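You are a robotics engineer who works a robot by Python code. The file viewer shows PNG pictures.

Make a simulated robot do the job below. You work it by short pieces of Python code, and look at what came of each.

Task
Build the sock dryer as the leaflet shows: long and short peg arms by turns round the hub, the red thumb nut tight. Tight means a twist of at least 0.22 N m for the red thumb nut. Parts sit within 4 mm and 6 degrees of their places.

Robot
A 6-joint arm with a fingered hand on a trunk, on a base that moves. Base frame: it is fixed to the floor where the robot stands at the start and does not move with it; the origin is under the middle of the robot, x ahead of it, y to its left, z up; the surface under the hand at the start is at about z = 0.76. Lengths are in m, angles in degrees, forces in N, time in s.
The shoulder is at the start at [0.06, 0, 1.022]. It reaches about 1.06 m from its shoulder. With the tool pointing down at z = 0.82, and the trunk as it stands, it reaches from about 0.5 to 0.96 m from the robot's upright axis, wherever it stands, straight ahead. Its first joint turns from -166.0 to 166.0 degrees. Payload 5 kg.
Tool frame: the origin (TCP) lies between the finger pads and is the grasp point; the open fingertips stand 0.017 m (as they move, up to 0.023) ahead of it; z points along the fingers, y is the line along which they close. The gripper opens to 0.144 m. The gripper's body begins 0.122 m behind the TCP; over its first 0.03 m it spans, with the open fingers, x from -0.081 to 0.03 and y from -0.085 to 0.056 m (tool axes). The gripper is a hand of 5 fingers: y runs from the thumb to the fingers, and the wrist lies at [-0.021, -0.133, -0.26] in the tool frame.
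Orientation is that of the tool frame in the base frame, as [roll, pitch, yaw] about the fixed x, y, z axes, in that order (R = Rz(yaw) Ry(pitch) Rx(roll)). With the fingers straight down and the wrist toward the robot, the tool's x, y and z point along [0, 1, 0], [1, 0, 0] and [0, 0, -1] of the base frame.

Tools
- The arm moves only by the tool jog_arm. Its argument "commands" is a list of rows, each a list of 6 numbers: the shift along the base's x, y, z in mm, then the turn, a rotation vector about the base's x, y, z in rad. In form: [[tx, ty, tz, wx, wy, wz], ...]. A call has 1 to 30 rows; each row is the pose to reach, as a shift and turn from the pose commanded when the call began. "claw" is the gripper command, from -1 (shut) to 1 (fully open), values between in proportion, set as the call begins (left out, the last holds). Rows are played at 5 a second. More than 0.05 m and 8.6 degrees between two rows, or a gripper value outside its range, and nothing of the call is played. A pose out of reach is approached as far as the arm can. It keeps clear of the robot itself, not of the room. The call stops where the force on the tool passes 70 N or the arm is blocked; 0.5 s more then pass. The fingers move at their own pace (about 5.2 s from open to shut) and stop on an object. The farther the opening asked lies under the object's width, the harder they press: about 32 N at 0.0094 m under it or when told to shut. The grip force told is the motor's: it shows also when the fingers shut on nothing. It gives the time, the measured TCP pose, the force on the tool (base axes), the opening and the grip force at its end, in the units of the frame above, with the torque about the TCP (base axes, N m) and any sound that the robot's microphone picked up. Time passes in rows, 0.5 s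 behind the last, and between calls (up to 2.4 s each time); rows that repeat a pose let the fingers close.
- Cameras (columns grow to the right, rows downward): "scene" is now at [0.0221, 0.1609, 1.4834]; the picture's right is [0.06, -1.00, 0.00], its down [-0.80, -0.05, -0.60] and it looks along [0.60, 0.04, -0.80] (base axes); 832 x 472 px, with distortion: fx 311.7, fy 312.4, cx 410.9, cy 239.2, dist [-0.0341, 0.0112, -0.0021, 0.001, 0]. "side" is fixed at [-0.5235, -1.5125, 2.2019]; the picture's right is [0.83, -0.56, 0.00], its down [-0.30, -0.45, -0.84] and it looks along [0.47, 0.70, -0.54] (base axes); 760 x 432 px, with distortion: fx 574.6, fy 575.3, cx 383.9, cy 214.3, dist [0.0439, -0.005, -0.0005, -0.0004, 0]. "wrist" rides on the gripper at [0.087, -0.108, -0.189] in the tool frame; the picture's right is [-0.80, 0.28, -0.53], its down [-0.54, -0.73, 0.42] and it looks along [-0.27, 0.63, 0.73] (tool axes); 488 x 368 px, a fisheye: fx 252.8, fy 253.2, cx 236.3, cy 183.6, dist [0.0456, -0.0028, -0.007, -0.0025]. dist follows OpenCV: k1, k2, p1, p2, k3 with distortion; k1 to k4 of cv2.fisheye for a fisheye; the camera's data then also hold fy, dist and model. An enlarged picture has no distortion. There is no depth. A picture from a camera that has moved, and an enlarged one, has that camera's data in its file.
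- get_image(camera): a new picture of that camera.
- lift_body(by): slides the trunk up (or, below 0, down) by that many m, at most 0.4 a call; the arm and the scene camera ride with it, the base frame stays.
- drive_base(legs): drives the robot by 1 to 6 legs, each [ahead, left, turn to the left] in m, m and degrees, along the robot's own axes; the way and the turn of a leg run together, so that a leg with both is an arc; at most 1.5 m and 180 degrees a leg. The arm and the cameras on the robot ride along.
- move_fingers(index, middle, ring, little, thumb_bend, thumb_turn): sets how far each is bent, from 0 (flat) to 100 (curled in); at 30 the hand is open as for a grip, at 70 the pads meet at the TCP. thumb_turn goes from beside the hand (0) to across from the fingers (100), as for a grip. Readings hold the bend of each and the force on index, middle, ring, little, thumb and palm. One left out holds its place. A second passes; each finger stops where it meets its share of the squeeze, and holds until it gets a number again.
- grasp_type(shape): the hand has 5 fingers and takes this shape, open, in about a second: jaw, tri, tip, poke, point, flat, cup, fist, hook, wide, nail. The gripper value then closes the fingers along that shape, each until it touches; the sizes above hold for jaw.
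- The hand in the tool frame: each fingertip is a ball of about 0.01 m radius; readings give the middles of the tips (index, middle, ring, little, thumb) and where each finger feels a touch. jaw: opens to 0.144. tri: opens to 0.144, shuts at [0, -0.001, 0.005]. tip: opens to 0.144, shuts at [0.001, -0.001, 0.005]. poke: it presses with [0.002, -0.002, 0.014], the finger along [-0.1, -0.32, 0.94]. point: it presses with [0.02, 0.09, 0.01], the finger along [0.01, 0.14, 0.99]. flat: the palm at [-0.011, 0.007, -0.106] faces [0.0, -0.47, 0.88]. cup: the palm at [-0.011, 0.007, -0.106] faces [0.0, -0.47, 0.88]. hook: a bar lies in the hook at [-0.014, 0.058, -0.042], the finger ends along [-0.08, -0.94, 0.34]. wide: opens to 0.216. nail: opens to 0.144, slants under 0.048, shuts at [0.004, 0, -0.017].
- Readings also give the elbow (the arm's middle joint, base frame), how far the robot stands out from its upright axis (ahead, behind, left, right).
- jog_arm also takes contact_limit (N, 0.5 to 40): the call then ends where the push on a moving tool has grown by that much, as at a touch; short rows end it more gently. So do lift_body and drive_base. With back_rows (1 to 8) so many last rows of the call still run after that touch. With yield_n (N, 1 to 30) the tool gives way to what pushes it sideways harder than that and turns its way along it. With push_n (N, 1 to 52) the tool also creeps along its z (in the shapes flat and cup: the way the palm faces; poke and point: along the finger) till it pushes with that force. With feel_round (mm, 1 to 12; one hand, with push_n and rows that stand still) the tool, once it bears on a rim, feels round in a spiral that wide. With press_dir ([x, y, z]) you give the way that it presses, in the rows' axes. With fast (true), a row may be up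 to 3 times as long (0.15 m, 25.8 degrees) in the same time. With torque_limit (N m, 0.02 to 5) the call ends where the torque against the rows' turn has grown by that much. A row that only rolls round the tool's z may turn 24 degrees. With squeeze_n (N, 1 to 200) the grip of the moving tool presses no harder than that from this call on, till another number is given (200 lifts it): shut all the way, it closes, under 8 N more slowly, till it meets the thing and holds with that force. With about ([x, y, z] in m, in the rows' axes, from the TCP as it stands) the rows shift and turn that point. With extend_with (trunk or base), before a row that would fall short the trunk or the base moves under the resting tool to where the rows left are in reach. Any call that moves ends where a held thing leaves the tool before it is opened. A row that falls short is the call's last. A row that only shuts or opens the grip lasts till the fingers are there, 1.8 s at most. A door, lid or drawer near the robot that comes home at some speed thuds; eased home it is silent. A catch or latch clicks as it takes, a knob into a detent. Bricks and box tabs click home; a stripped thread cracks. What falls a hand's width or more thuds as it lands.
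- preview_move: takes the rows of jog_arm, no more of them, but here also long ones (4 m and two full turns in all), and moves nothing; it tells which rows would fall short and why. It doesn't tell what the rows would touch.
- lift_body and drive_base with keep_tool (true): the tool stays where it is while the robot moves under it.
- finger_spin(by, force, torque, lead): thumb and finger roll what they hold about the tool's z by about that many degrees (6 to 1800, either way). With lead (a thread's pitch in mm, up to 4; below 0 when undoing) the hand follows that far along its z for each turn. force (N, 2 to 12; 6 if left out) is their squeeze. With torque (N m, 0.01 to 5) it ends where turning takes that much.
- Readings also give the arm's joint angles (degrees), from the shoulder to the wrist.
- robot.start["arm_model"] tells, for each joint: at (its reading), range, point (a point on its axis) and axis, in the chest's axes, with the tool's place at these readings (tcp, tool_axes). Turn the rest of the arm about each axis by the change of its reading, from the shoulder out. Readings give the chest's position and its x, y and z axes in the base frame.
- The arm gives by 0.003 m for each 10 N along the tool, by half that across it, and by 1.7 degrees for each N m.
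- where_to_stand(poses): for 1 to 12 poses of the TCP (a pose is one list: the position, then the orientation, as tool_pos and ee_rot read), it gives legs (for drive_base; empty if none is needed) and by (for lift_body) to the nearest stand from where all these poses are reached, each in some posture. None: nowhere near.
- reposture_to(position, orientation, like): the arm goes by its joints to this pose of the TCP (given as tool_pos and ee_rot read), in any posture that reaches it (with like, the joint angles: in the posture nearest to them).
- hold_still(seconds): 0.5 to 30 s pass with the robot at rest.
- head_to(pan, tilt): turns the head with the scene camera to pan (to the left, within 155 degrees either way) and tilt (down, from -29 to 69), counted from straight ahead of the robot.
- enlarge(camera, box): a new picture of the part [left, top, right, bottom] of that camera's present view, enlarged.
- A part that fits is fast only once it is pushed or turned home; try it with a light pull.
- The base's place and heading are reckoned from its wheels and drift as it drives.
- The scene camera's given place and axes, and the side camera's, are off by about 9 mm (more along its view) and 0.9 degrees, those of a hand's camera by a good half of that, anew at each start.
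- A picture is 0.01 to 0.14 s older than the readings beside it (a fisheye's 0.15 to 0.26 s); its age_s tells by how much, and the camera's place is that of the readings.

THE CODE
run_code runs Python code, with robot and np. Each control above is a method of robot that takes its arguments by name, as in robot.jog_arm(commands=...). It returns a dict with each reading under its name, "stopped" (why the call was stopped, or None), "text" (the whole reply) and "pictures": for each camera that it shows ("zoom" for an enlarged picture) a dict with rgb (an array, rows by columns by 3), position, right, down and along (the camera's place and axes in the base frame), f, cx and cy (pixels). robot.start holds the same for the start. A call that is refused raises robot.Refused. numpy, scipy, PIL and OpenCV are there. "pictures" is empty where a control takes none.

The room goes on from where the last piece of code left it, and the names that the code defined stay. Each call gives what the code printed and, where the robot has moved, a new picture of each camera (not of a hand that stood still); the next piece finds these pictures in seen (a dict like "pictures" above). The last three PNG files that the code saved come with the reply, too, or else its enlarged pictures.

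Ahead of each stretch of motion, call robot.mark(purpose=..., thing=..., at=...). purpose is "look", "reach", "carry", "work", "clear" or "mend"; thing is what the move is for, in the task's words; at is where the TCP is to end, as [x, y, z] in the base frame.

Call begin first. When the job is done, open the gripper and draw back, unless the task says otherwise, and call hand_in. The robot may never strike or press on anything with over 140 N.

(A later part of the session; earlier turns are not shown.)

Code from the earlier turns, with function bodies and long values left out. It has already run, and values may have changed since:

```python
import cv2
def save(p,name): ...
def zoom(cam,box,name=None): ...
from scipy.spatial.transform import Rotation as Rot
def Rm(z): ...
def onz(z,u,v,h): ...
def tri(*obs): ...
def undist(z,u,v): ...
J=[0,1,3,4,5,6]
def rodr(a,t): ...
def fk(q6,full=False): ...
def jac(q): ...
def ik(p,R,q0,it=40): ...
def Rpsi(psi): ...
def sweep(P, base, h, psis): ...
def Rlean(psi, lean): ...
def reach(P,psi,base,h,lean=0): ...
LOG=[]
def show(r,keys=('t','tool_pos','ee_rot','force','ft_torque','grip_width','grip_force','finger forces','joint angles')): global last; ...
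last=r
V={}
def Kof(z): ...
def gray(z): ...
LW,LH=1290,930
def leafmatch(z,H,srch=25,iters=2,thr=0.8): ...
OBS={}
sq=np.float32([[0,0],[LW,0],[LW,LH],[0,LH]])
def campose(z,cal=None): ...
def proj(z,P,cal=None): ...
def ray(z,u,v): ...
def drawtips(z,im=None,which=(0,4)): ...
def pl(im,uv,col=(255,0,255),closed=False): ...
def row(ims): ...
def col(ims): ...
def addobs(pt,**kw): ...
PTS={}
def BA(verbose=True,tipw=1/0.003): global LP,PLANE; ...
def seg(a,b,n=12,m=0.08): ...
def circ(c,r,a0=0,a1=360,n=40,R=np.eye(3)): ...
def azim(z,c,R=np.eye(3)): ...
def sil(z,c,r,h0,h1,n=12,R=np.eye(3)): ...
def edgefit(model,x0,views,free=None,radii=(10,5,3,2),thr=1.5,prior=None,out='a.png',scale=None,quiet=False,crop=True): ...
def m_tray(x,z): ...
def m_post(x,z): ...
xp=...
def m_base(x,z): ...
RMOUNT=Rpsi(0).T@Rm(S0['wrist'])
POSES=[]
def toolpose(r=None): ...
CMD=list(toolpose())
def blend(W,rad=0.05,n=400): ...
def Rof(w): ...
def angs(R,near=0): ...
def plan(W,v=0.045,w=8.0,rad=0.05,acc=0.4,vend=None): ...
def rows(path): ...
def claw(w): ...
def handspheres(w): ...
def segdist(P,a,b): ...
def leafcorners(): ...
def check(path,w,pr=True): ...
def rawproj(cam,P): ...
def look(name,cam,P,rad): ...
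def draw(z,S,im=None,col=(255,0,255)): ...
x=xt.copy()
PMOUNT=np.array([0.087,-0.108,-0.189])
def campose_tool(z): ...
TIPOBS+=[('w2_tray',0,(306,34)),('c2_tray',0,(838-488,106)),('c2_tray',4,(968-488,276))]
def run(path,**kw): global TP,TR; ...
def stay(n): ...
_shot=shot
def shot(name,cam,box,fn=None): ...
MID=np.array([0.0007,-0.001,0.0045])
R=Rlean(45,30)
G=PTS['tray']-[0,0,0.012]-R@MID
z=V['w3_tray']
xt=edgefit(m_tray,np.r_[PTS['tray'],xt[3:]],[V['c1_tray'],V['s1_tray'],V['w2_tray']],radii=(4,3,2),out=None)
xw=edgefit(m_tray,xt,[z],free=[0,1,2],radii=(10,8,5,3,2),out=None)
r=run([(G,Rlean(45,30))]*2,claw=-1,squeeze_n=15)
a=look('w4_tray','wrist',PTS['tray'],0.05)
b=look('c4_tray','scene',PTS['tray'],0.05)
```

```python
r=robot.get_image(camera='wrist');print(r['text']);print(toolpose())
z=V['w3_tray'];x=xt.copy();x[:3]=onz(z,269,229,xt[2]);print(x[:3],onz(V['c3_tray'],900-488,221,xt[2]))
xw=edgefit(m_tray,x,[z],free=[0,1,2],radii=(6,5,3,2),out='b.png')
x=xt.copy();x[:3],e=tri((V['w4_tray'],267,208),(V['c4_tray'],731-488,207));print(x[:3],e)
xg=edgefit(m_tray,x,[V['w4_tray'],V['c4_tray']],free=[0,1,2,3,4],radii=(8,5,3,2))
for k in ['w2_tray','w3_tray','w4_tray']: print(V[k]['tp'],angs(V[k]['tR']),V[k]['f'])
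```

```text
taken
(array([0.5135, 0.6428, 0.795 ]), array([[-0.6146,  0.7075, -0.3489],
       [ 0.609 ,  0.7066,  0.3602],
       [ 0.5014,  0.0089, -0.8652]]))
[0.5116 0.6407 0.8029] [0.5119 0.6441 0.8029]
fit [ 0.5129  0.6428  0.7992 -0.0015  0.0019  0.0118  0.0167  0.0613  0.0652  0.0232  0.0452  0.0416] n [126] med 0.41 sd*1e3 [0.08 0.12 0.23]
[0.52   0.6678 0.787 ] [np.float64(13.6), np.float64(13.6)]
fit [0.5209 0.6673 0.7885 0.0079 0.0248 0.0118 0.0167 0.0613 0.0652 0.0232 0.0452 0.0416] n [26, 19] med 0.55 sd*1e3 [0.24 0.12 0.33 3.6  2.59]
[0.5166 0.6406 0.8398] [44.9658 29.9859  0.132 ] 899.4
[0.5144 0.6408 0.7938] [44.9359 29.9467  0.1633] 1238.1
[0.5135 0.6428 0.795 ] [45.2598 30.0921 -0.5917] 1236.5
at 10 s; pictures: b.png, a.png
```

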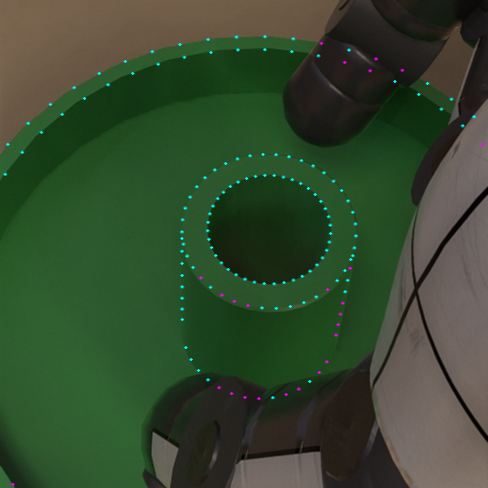

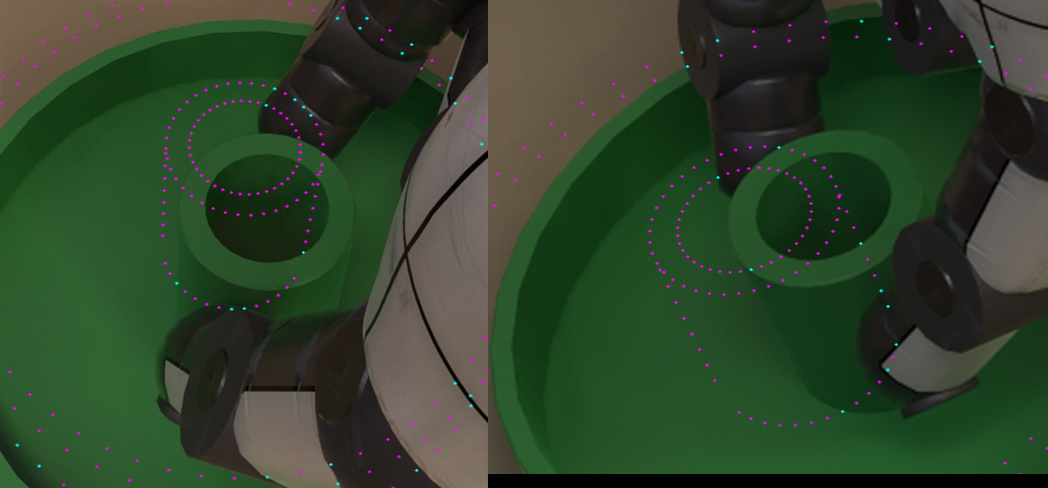

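```python
s=look('s4_tray','side',PTS['tray'],0.07);c=look('c4b_tray','scene',PTS['tray'],0.08)
xg=edgefit(m_tray,xt,[c,s],free=[0,1,2,3,4],radii=(8,8,5,3,2),thr=1.0)
z=look('w4b_tray','wrist',PTS['tray'],0.075);x=xg.copy();x[:3]=onz(V['w4_tray'],267,208,xg[2]);print(x[:3])
xw=edgefit(m_tray,x,[z],free=[0,1,2],radii=(6,5,3,2),out='b.png',thr=1.0)
for L in LOG[-3:]:
    p,R=fk(np.array(L['joint angles'])[J]);A=np.array(L['chest axes']).T;print(A@p+L['chest position'],angs(A@R),L['tool_pos'],angs(Rot.from_euler('xyz',L['ee_rot'],degrees=True).as_matrix()))
z=shot('w4_fl','wrist',[3,218,43,258]);print(proj(z,PTS['tFL']),z['f']);save(z,'c.png')
```

```text
fit [ 0.5149  0.647   0.803  -0.0049  0.0018  0.0118  0.0167  0.0613  0.0652  0.0232  0.0452  0.0416] n [221, 187] med 0.58 sd*1e3 [0.07 0.07 0.08 0.97 1.44]
[0.5136 0.6445 0.803 ]
fit [ 0.5136  0.6447  0.8035 -0.0049  0.0018  0.0118  0.0167  0.0613  0.0652  0.0232  0.0452  0.0416] n [211] med 0.41 sd*1e3 [0.04 0.07 0.13]
[0.5153 0.6375 0.842 ] [45.0153 29.8582  0.008 ] [0.515, 0.6365, 0.8421] [44.8 29.9  0.2]
[0.513  0.6384 0.7951] [44.9428 29.9294  0.2269] [0.5143, 0.6386, 0.7965] [45.  30.1  0.1]
[0.5132 0.6415 0.7963] [45.3535 29.9679 -0.5539] [0.5144, 0.6413, 0.7973] [45.2 30.  -0.6]
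[205.0865 223.9261] 1326.6
at 10 s; pictures: a.png, b.png, c.png
```

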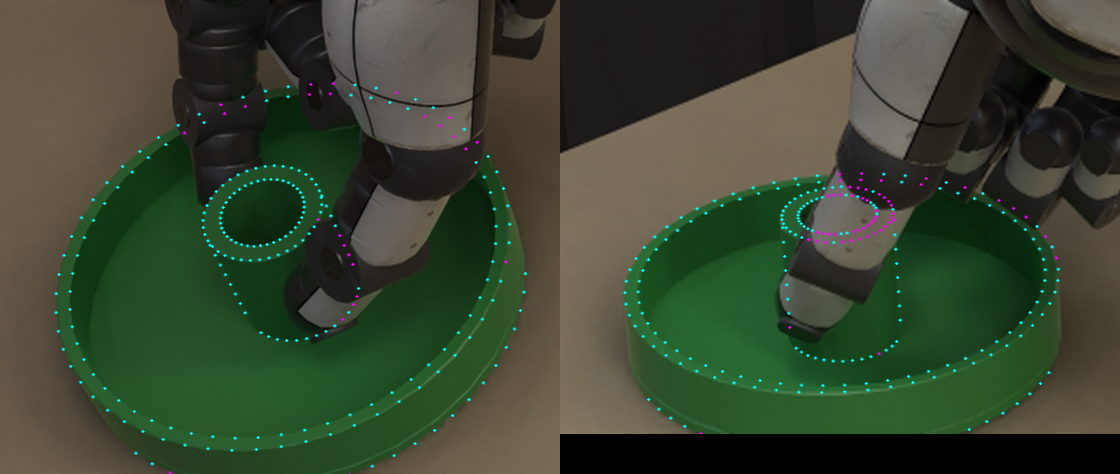

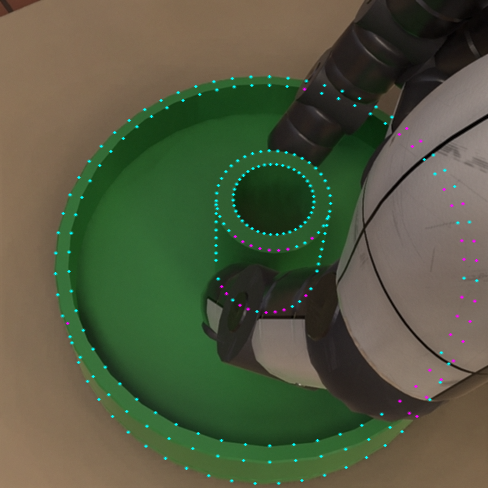

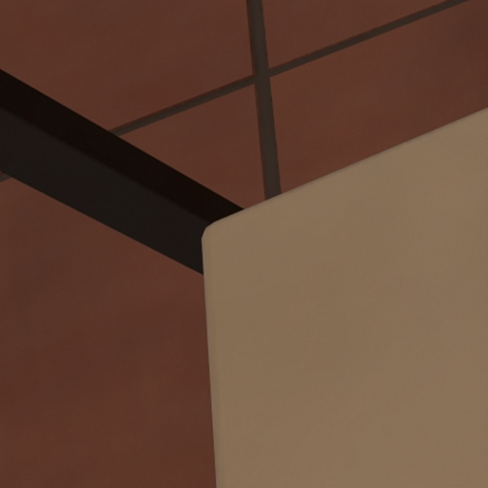

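```python
im0=row([drawtips(V['w4b_tray']),drawtips(V['c4b_tray'])])
r=robot.hold_still(seconds=0.5);show(r);print(r['text']);print(toolpose())
s=look('s5_tray','side',PTS['tray'],0.07);c=look('c5_tray','scene',PTS['tray'],0.08);z=look('w5_tray','wrist',PTS['tray'],0.075)
xg=edgefit(m_tray,xg,[c,s],free=[0,1,2,3,4],radii=(8,8,5,3,2),thr=1.0,out=None)
xw=edgefit(m_tray,xw,[z],free=[0,1,2],radii=(10,6,5,3,2),out=None,thr=1.0)
save(col([im0,row([drawtips(z),drawtips(c)])]),'a.png')
```

```text
stopped: None | t 10.6 | tool_pos [0.5143, 0.6411, 0.7968] | ee_rot [179.4, -30.0, 135.2] | force [0.3, 0.2, 0.3] | ft_torque [0.02, -0.01, 0.0] | grip_width 0.031 | grip_force 15.0 | finger forces [11.5, 0.0, 0.0, 0.1, 11.5, 0.0] | joint angles [-33.1, 33.7, 0.0, 105.1, 73.6, 36.4, -82.2]
   > mean force: [0.26, -0.71, 0.18]
   > touch: [[0.0007, 0.0166, 0.0054], -, -, -, [-0.0007, -0.0159, 0.0037]]
t: 10.6
tool_pos: [0.5143, 0.6411, 0.7968]
ee_rot: [179.4, -30.0, 135.2]
force: [0.3, 0.2, 0.3]
mean force: [0.26, -0.71, 0.18]
ft_torque: [0.02, -0.01, 0.0]
grip_width: 0.031
grip_force: 15.0
shape: tip
bend: [62.0, 95.0, 97.0, 98.0, 62.0, 100.0]
finger forces: [11.5, 0.0, 0.0, 0.1, 11.5, 0.0]
fingertips: [[0.0015, 0.0237, 0.0052], [-0.0116, -0.006, -0.0708], [-0.0348, -0.0093, -0.0822], [-0.0509, -0.0122, -0.0911], [0.0, -0.0241, 0.004]]
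touch: [[0.0007, 0.0166, 0.0054], -, -, -, [-0.0007, -0.0159, 0.0037]]
joint angles: [-33.1, 33.7, 0.0, 105.1, 73.6, 36.4, -82.2]
elbow: [0.2703, 0.2775, 1.2948]
trunk travel left (down, up): [-0.431, 0.159]
robot x, y, heading: [0.0205, 0.1493, -0.1]
stands out: [0.614, 0.319, 0.531, 0.319]
chest position: [0.0207, 0.1521, 1.0207]
chest axes: [[1.0, 0.0007, -0.0011], [-0.0007, 1.0, -0.0015], [0.0011, 0.0015, 1.0]]
head pan, tilt: [3.5, 53.1]
(array([0.5136, 0.6429, 0.7947]), array([[-0.6146,  0.7075, -0.3487],
       [ 0.6091,  0.7066,  0.3601],
       [ 0.5012,  0.0089, -0.8653]]))
fit [ 0.5146  0.6468  0.8033 -0.0004  0.0016  0.0118  0.0167  0.0613  0.0652  0.0232  0.0452  0.0416] n [225, 190] med 0.55 sd*1e3 [0.06 0.07 0.08 0.97 1.31]
fit [ 0.5144  0.6454  0.8035 -0.0049  0.0018  0.0118  0.0167  0.0613  0.0652  0.0232  0.0452  0.0416] n [215] med 0.39 sd*1e3 [0.04 0.08 0.13]
at 11 s; pictures: scene, wrist, side, a.png
```

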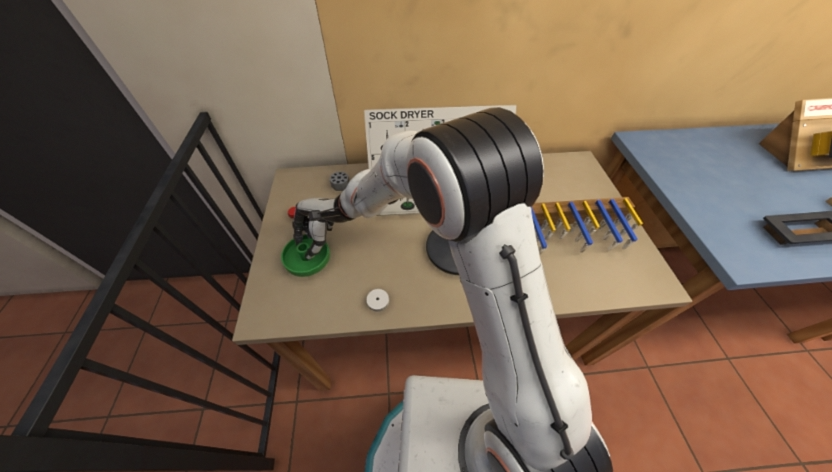

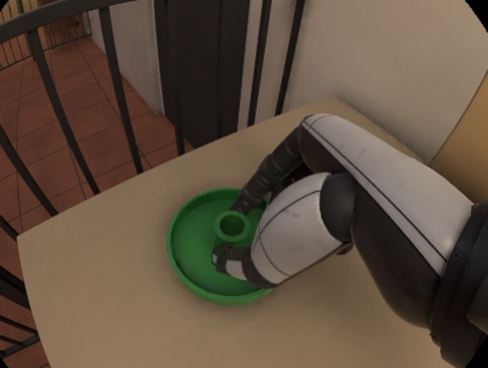

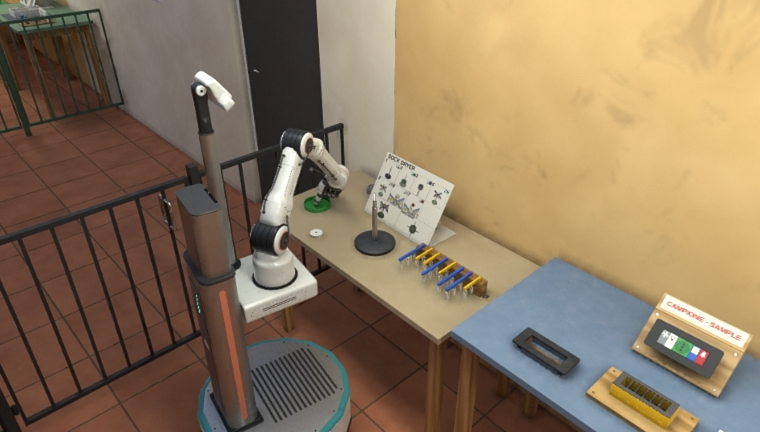

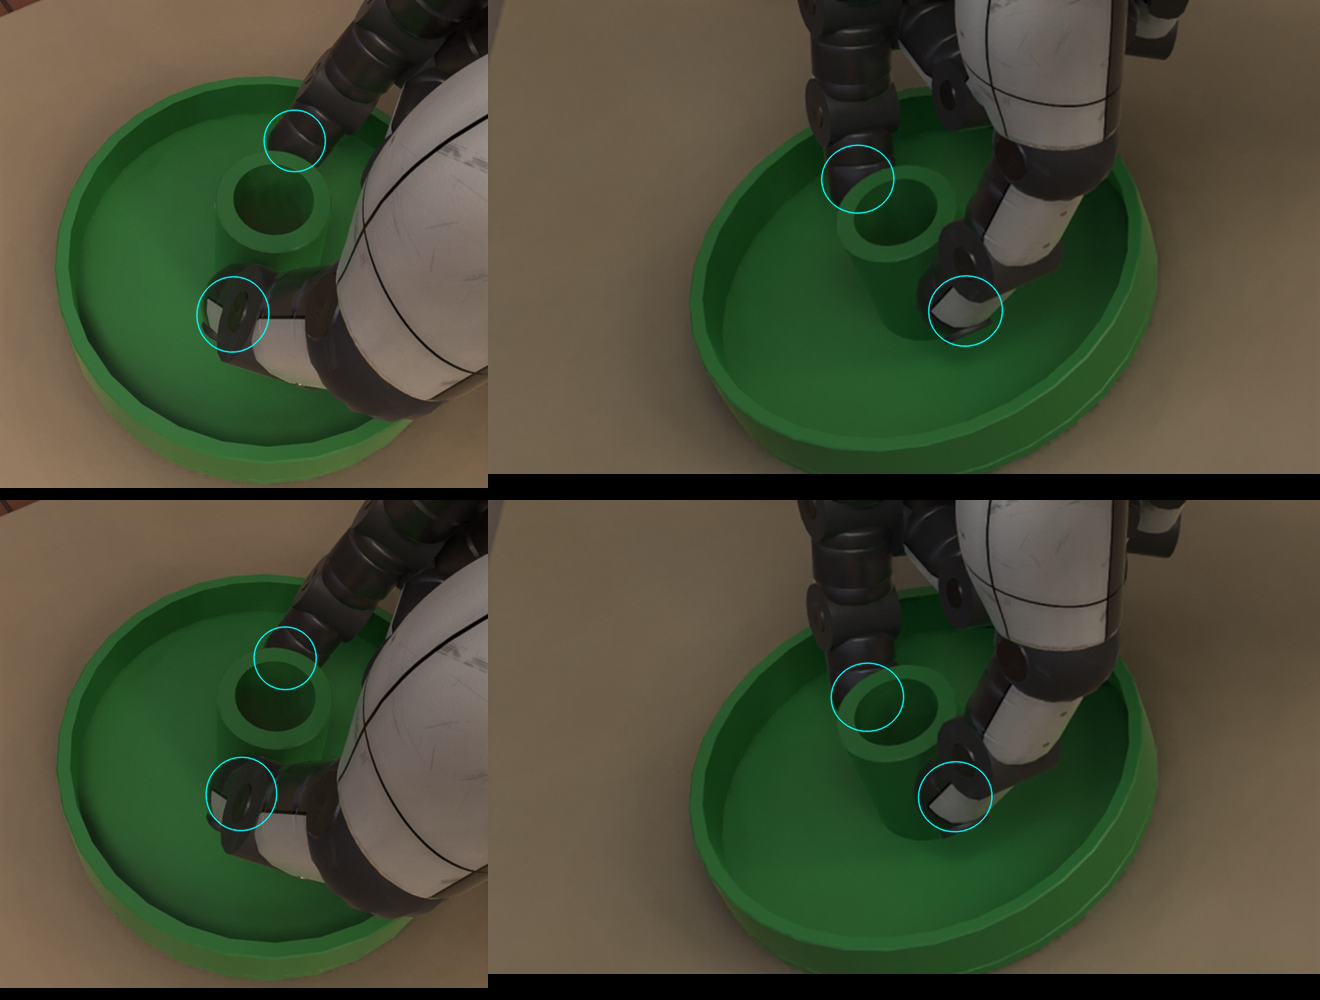

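```python
xp=edgefit(m_post,np.r_[PTS['top']+[0,0,.0006],xp[3:]],[V['c1_top'],V['w1_top'],V['s1_top']],radii=(5,3,2),out=None);print(np.degrees(xp[3]))
CMD[:]=toolpose()
HOLD=CMD[1].T@(xg[:3]-CMD[0]);RH=CMD[1].T.copy();print(HOLD)   # sleeve top in the tool frame
a0=angs(CMD[1]);A=[20,a0[1],a0[2]];R=Rof(A)
T=xp[:3]+[0,0,0.045+0.012]-R@HOLD;Tend=np.r_[xp[:2],0.775+0.045]-R@HOLD
p=plan([[*(CMD[0]+[0,0,0.10]),*a0],[0.555,0.37,T[2]+0.012,28,*a0[1:]],[*(T+[0,0,0.012]),*A],[*T,*A]],rad=[0.08,0.07,0.02],v=0.04)
check(p,0.031)
print('tray clearance',min((np.hypot(*((q+Rq@HOLD)[:2]-xp[:2]))-.065) for q,Rq in p if (q+Rq@HOLD)[2]-.045<xp[2]+.008))
check(p+[(q,R) for q in np.linspace(T,Tend,12)],0.031)
robot.mark(purpose='carry',thing='green tray',at=Tend.tolist())
r=run(p)
```

```text
fit [0.575  0.2227 1.0178 0.1604 0.004  0.0061 0.0407 0.0694 0.011  0.068  0.003 ] n [145, 145, 144] med 0.26 sd*1e3 [0.02 0.01 0.05 3.19 0.02 0.01 0.08 0.08 0.02 0.12 0.04]
9.18986498700825
[ 0.006   0.0036 -0.0064]
rows 17 clear {'post': (38, 16, 12), 'table': (33, 0, 12)} q end [ 16.  -1. 110.  30.  73. -67.] max dq [4.8 4.4 1.9 6.2 3.7 6.3] err 0.0 min sv 0.064
tray clearance 0.11704702848407891
rows 29 clear {'post': (1, 22, 12), 'table': (33, 0, 12)} q end [  16.   21.  124.   61.   52. -100.] max dq [4.8 4.4 2.3 6.2 3.7 6.3] err 0.0 min sv 0.064
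stopped: None | t 14.9 | tool_pos [0.5721, 0.2172, 1.068] | force [0.3, 0.4, -0.3] | ft_torque [-0.01, 0.0, 0.05] | grip_width 0.0308 | grip_force 15.0 | finger forces [12.7, 0.0, 0.0, 0.0, 12.7, 0.1] | joint angles [16.1, -1.3, 0.0, 109.8, 29.5, 73.7, -67.1]
   > touch: [[0.0002, 0.0167, 0.0048], -, -, -, [0.0001, -0.0168, 0.0044]]
   > joints allow a turn about the tool's z of: [140.0, -80.0]
   pose [0.5732 0.2188 1.0675] [20.23 30.14 -0.38] miss mm [ 0.7 -0.8  1.2] tips [[0.0015, 0.0237, 0.0052], [0.0, -0.0241, 0.004]]
at 15 s; pictures: scene, wrist, side
```

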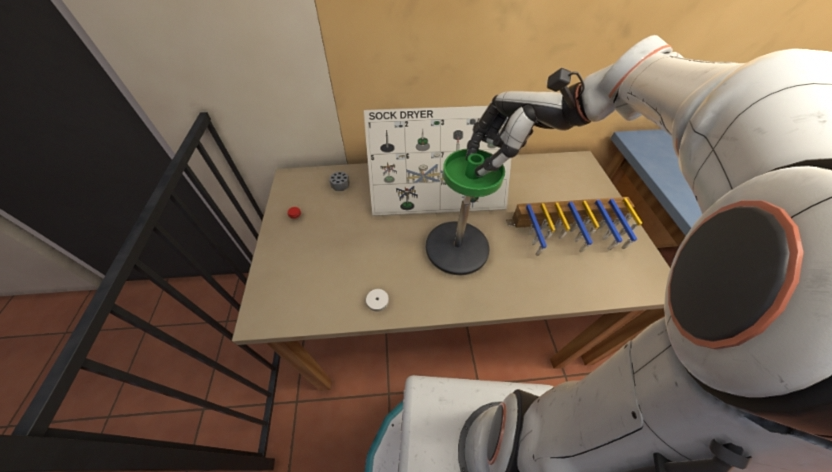

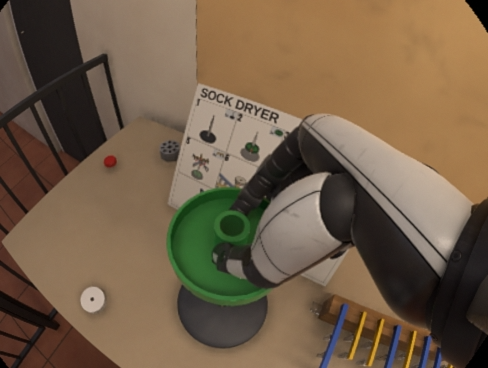

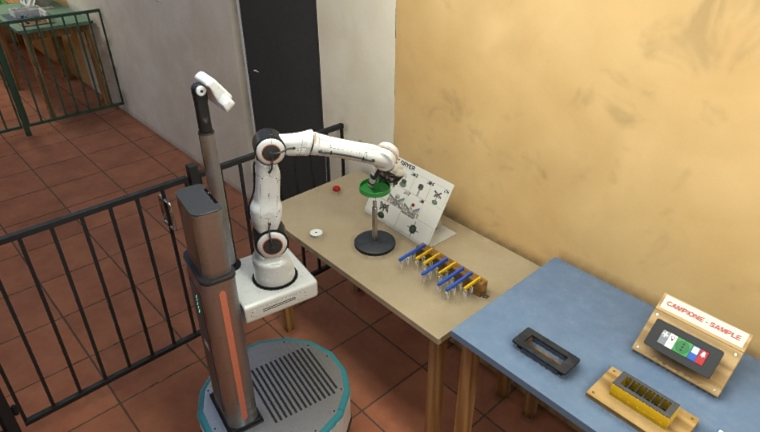

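```python
def leafH(z):
    return cv2.getPerspectiveTransform(sq,np.float32(proj(z,leafcorners())))
def autoleaf(z):
    H=leafH(z);H*=np.sign((H@[LW/2,LH/2,1])[2]);OBS[z['name']]=leafmatch(z,H)
z=shot('w6_leaf','wrist',[165,80,310,215]);autoleaf(z);print(z['tp'],angs(z['tR']))
ims=[]
for n in ['cap','nut','tFL','rackBL']:
    z=look('w6_'+n,'wrist',PTS[n],0.035);im=z['rgb'].copy();print(n,proj(z,PTS[n]),z['f']);ims.append(im)
save(col([row(ims[:2]),row(ims[2:])]),'b.png')
x=xg.copy();x[:3]=CMD[0]+CMD[1]@HOLD
vs=[look('%s6_tray'%k,c,x[:3]-[0,0,.02],0.08) for k,c in (('c','scene'),('s','side'),('w','wrist'))]
x6=edgefit(m_tray,x,vs[:2],free=[0,1,2,3,4],radii=(8,8,5,3,2),thr=1.0)
xw=edgefit(m_tray,x,vs[2:],free=[0,1,2,3,4],radii=(8,8,5,3,2),thr=1.0,out='c.png')
print([v['position'] for v in vs])
```

```text
w6_leaf matches 27 rms 0.056
[0.5732 0.2188 1.0675] [20.2321 30.1368 -0.3848]
cap [246.1374 234.8839] 1820.5
nut [246.6107 247.219 ] 1820.5
tFL [184.041  244.5365] 1820.5
rackBL [239.4637 231.6171] 1820.5
fit [ 0.5749  0.2204  1.077   0.0037 -0.0019  0.0118  0.0167  0.0613  0.0652  0.0232  0.0452  0.0416] n [218, 193] med 0.43 sd*1e3 [0.06 0.04 0.04 0.95 0.89]
fit [ 0.5749  0.2204  1.0767  0.0037 -0.0054  0.0118  0.0167  0.0613  0.0652  0.0232  0.0452  0.0416] n [195] med 0.42 sd*1e3 [0.07 0.05 0.14 1.37 1.67]
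[array([0.0424, 0.3115, 1.4834]), array([-0.5235, -1.5125,  2.2019]), array([0.4773, 0.1629, 1.274 ])]
at 15 s; pictures: b.png, a.png, c.png
```

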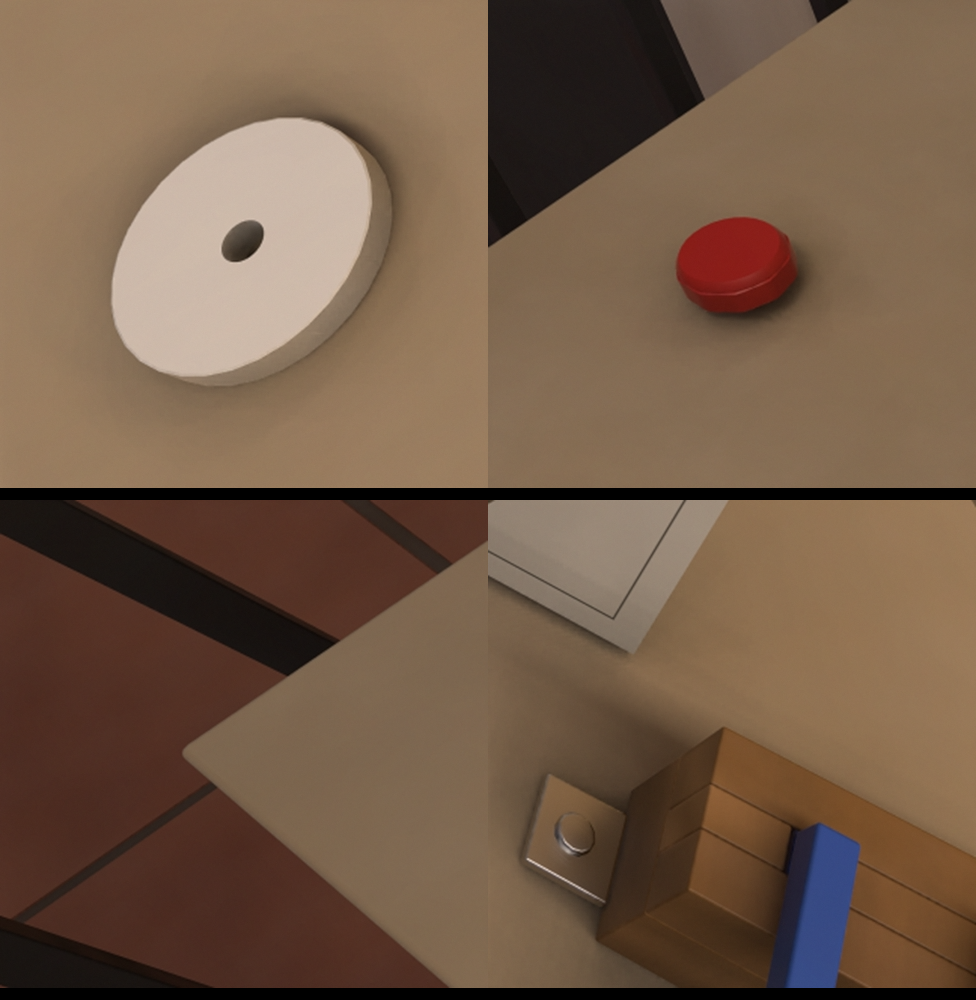

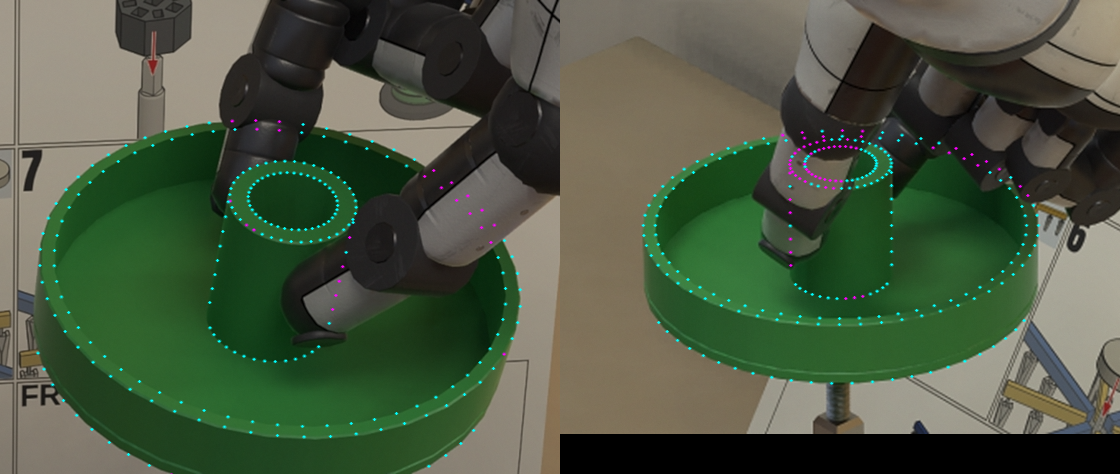

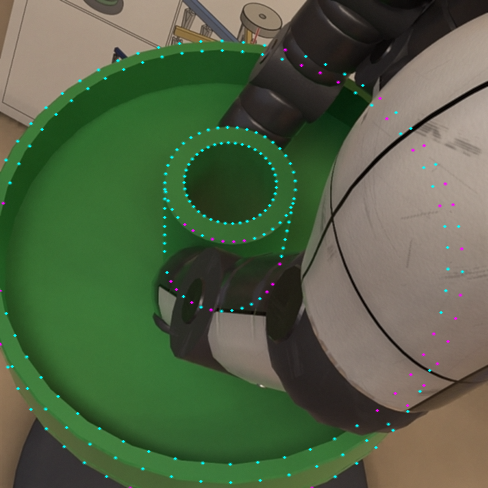

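```python
addobs('cap',w6_cap=(242.5,240.5));addobs('nut',w6_nut=(733-488,251));addobs('tFL',w6_tFL=(180,252));addobs('rackBL',w6_rackBL=(724-488,227))
z=V['w3_tray'];x=xt.copy();x[:3]=onz(z,269,229,xt[2]);x3=edgefit(m_tray,x,[z],free=[0,1,2],radii=(6,5,3,2),out=None,quiet=True)
x6j=edgefit(m_tray,x6,vs,free=[0,1,2,3,4],radii=(3,2),thr=1.0,out=None,quiet=True)
for nm,off in dict(tray=[0,0,0],tr1=[.06,0,-.023],tr2=[-.06,0,-.023],tr3=[0,.06,-.023],tr4=[0,-.06,-.023]).items():
    addobs(nm,w3_tray=proj(z,x3[:3]+off))
    addobs('h'+nm,**{v['name']:proj(v,x6j[:3]+off) for v in vs})
def shift(d,A=None,via=None,**kw):
    A=angs(CMD[1]) if A is None else A
    W=([] if via is None else [[*(CMD[0]+via),*A]])+[[*(CMD[0]+d),*A]];return plan(W,**kw)
d=np.r_[xp[:2],xp[2]-0.068+0.045+0.005]-x6[:3];print(d)
r=run(shift(d,via=[d[0],d[1],-0.025],v=0.012,rad=0.01))
x=x6.copy();x[:3]+=d
vs=[look('%s7_tray'%k,c,x[:3]-[0,0,.01],0.08) for k,c in (('c','scene'),('s','side'),('w','wrist'))]
x7=edgefit(m_tray,x,vs[:2],free=[0,1,2,3,4],radii=(8,8,5,3,2),thr=1.0)
xw=edgefit(m_tray,x,vs[2:],free=[0,1,2,3,4],radii=(8,8,5,3,2),thr=1.0,out='c.png')
xb=edgefit(m_base,[*PTS['top'][:2],0.774,.089,.0145],[V['c1_stand'],V['w1_stand'],V['s1_stand']],radii=(8,5,3,2),out=None)
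```

```text
[ 0.0001  0.0022 -0.0771]
stopped: None | t 17.2 | tool_pos [0.5728, 0.2194, 0.9919] | force [0.1, 0.5, 0.0] | ft_torque [0.0, 0.04, 0.0] | grip_width 0.0309 | grip_force 14.9 | finger forces [12.9, 0.0, 0.0, 0.1, 12.7, 0.0] | joint angles [15.7, 2.8, 0.0, 116.6, 37.5, 65.3, -74.1]
   > touch: [[0.0013, 0.0178, 0.0051], -, -, -, [0.0002, -0.0157, 0.0037]]
   > joints allow a turn about the tool's z of: [170.0, -80.0]
   pose [0.574  0.2219 0.9902] [20.09 30.15 -0.43] miss mm [ 0.7  0.9 -0.2] tips [[0.0015, 0.0237, 0.0052], [0.0014, -0.0241, 0.0038]]
fit [0.5756 0.2236 0.9996 0.0026 0.0067 0.0118 0.0167 0.0613 0.0652 0.0232 0.0452 0.0416] n [220, 187] med 0.47 sd*1e3 [0.05 0.04 0.05 0.97 1.07]
fit [0.5757 0.2236 0.9996 0.0045 0.0051 0.0118 0.0167 0.0613 0.0652 0.0232 0.0452 0.0416] n [190] med 0.37 sd*1e3 [0.07 0.05 0.14 1.38 1.73]
fit [0.5749 0.2225 0.7731 0.0897 0.015 ] n [80, 86, 84] med 0.16 sd*1e3 [0.09 0.07 0.18 0.09 0.28]
at 17 s; pictures: scene, wrist, side, a.png, c.png
```

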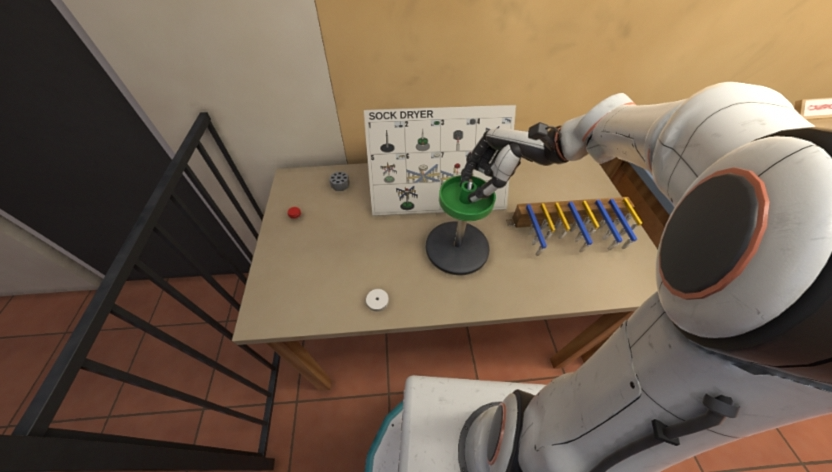

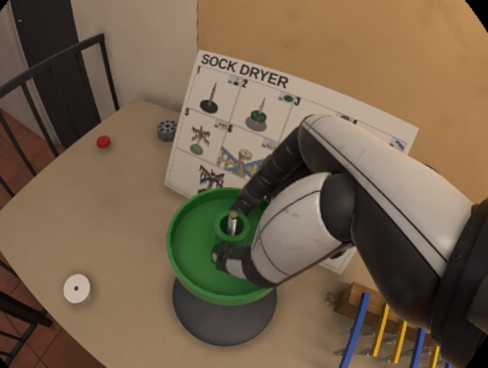

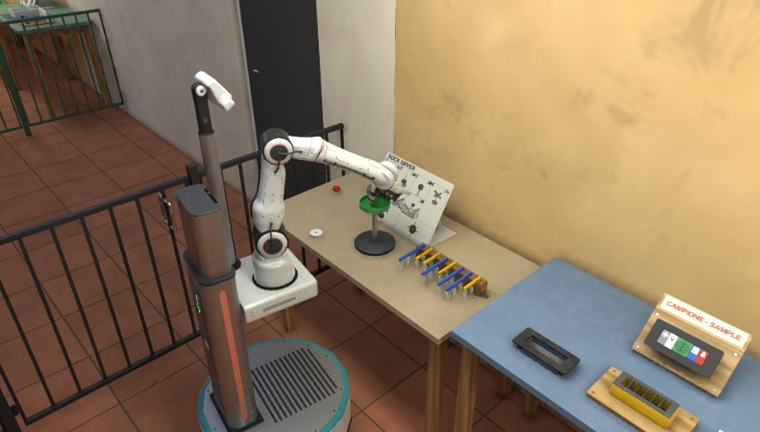

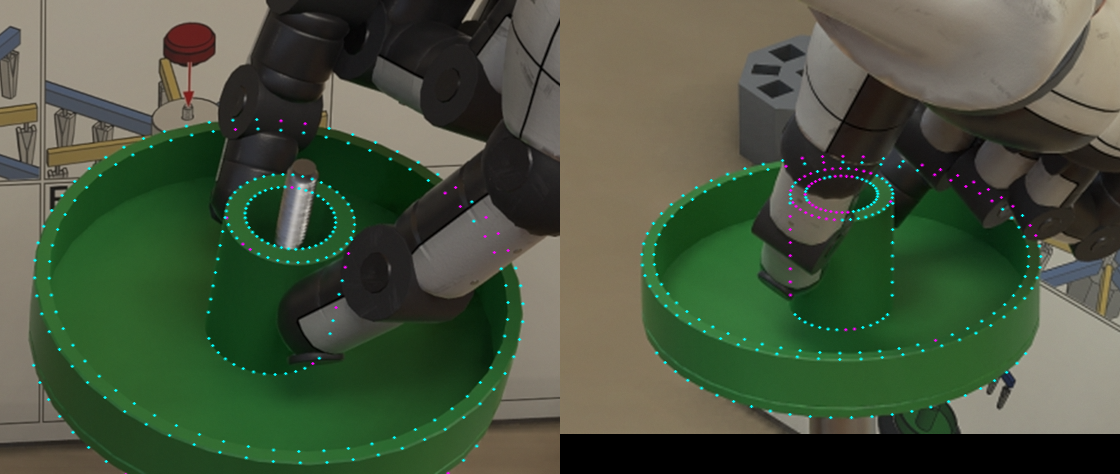

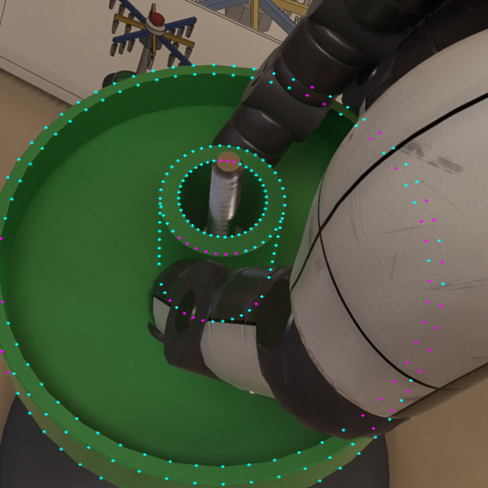

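```python
z=shot('w7_leaf','wrist',[160,45,320,205]);autoleaf(z)
d=np.r_[xp[:2]-x7[:2],-0.184]
p=shift(d,via=[d[0],d[1],-0.003],v=0.0072,rad=0.001)
H=handspheres(0.031);print(np.sort([min(segdist((q+H[i:i+1,:3]@R.T),[*xp[:2],.77],xp[:3])[0]-H[i,3]-0.011 for q,R in p) for i in range(len(H))])[:10]*1000)
r=run(p,contact_limit=4)
```

```text
w7_leaf matches 34 rms 0.055
[ 1.9497  5.8992  6.6536  8.5208 11.9543 12.15   16.5729 17.5968 17.6165 17.6165]
stopped: stopped in row 28: the force on the tool changed by as much as was asked; the commanded pose now lies on the row's line, as far along as the tool got | t 25.1 | tool_pos [0.573, 0.2181, 0.8184] | force [-1.0, -0.4, 0.1] | ft_torque [0.0, -0.04, -0.01] | grip_width 0.0317 | grip_force 14.7 | finger forces [13.3, 0.0, 0.0, 0.0, 13.7, 0.0] | joint angles [15.9, 20.2, 0.0, 123.7, 60.0, 52.5, -99.1]
   > touch: [[0.0007, 0.0175, 0.0051], -, -, -, [-0.0002, -0.0162, 0.0028]]
   > joints allow a turn about the tool's z of: [30.0, -70.0]
   > stopped in row 28: the force on the tool changed by as much as was asked; the commanded pose now lies on the row's line, as far along as the tool got
   pose [0.5728 0.219  0.8152] [20.12 30.08 -0.42] miss mm [-0.6 -2.   9.1] tips [[0.0015, 0.0237, 0.0052], [0.0001, -0.0242, 0.0039]]
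at 25 s; pictures: scene, wrist, side, 147_zoom.png
```

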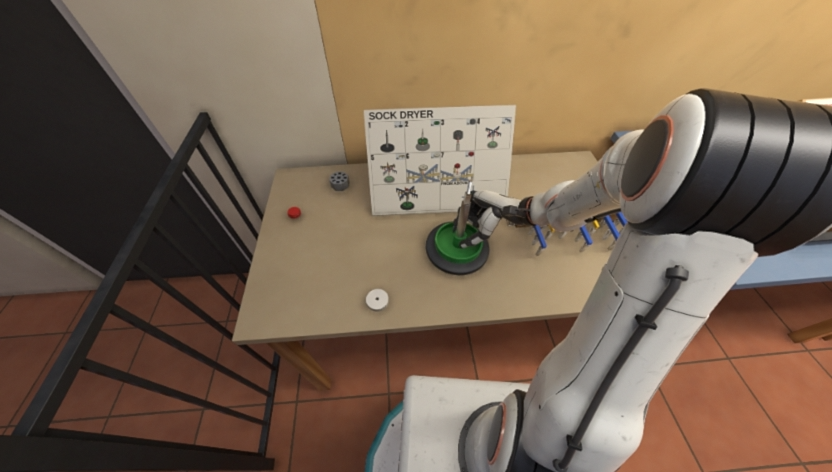

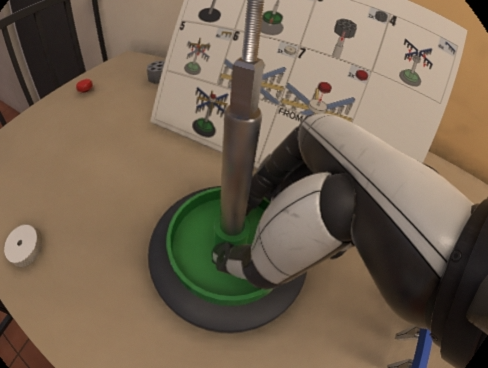

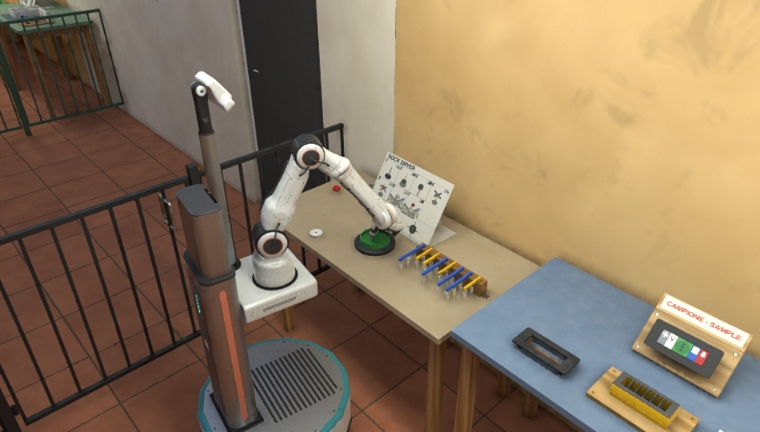

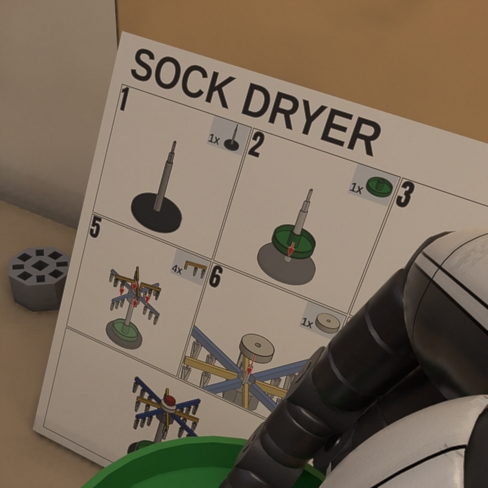

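```python
z=shot('w8_leaf','wrist',[150,0,465,170]);autoleaf(z)
z=look('w8_cap','wrist',PTS['cap'],0.035);z2=look('w8_nut','wrist',PTS['nut'],0.035);save(row([z,z2]),'b.png');print(proj(z,PTS['cap']),proj(z2,PTS['nut']))
x=x7.copy();x[:3]+=[-.001,-.002,-0.175]
vs=[look('%s8_tray'%k,c,x[:3]-[0,0,.03],0.10) for k,c in (('c','scene'),('s','side'),('w','wrist'))]
x8=edgefit(m_tray,x,vs,free=[0,1,2,3,4],radii=(8,8,5,3,2),thr=1.0)
xb2=edgefit(m_base,xb,vs,free=[0,1,2],radii=(5,3,2),out=None)
print(toolpose()[0])
```

```text
w8_leaf matches 50 rms 0.057
[263.0611 226.5423] [253.0483 250.7516]
fit [ 0.575   0.2219  0.8244 -0.0032 -0.      0.0118  0.0167  0.0613  0.0652  0.0232  0.0452  0.0416] n [214, 190, 170] med 0.7 sd*1e3 [0.05 0.04 0.06 1.12 1.19]
fit [0.575  0.2227 0.773  0.0897 0.015 ] n [59, 55, 31] med 0.56 sd*1e3 [0.09 0.08 0.1 ]
[0.5728 0.219  0.8152]
at 25 s; pictures: b.png, a.png
```

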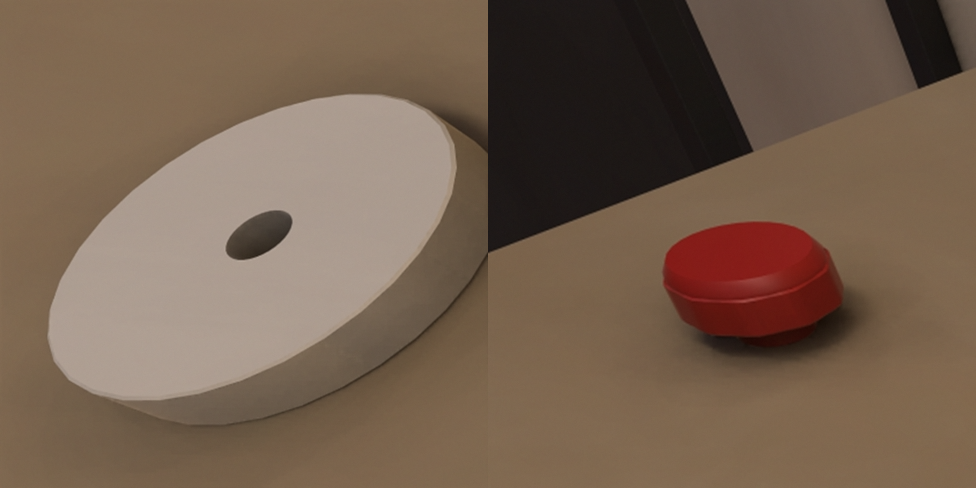

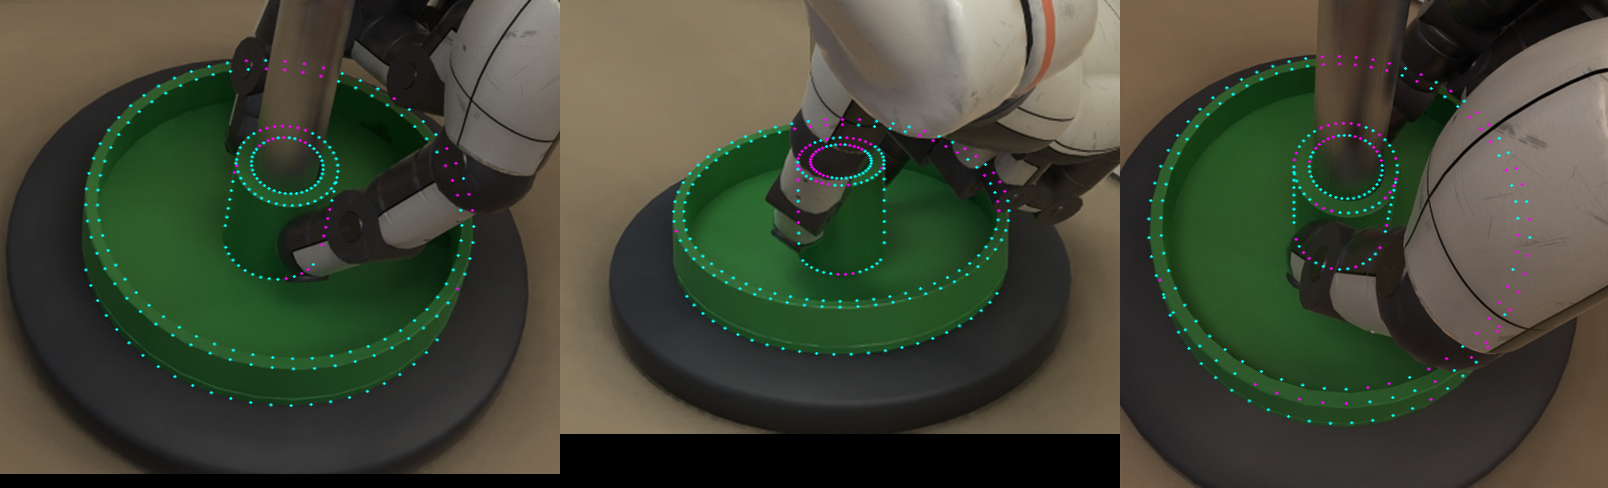

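```python
addobs('cap',w8_cap=(259,235));addobs('nut',w8_nut=(740-488,251))
r=run(shift([0.0002,0.0012,-0.0065],v=0.002),contact_limit=4)
x=x8.copy();x[2]-=0.005
vs=[look('%s9_tray'%k,c,x[:3]-[0,0,.03],0.10) for k,c in (('c','scene'),('s','side'),('w','wrist'))]
x9=edgefit(m_tray,x,vs,free=[0,1,2,3,4],radii=(8,8,5,3,2),thr=1.0)
```

```text
stopped: stopped in row 4: the force on the tool changed by as much as was asked; the commanded pose now lies on the row's line, as far along as the tool got | t 26.4 | tool_pos [0.5729, 0.2181, 0.8183] | force [1.1, -0.2, 0.0] | ft_torque [-0.01, 0.0, -0.01] | grip_width 0.0317 | grip_force 15.1 | finger forces [13.7, 0.1, 0.0, 0.0, 13.3, 0.1] | joint angles [15.9, 20.2, 0.0, 123.7, 60.1, 52.5, -99.1]
   > touch: [[0.0011, 0.0169, 0.0052], -, -, -, [0.0, -0.0157, 0.0029]]
   > joints allow a turn about the tool's z of: [30.0, -70.0]
   > stopped in row 4: the force on the tool changed by as much as was asked; the commanded pose now lies on the row's line, as far along as the tool got
   pose [0.5726 0.219  0.8152] [20.11 30.06 -0.43] miss mm [-0.3 -1.1  6.4] tips [[0.0015, 0.0237, 0.0052], [0.0001, -0.0242, 0.0039]]
fit [ 0.5748  0.2216  0.8244 -0.0053  0.0053  0.0118  0.0167  0.0613  0.0652  0.0232  0.0452  0.0416] n [190, 199, 186] med 0.87 sd*1e3 [0.06 0.05 0.07 1.38 1.3 ]
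at 26 s; pictures: scene, wrist, side, a.png
```

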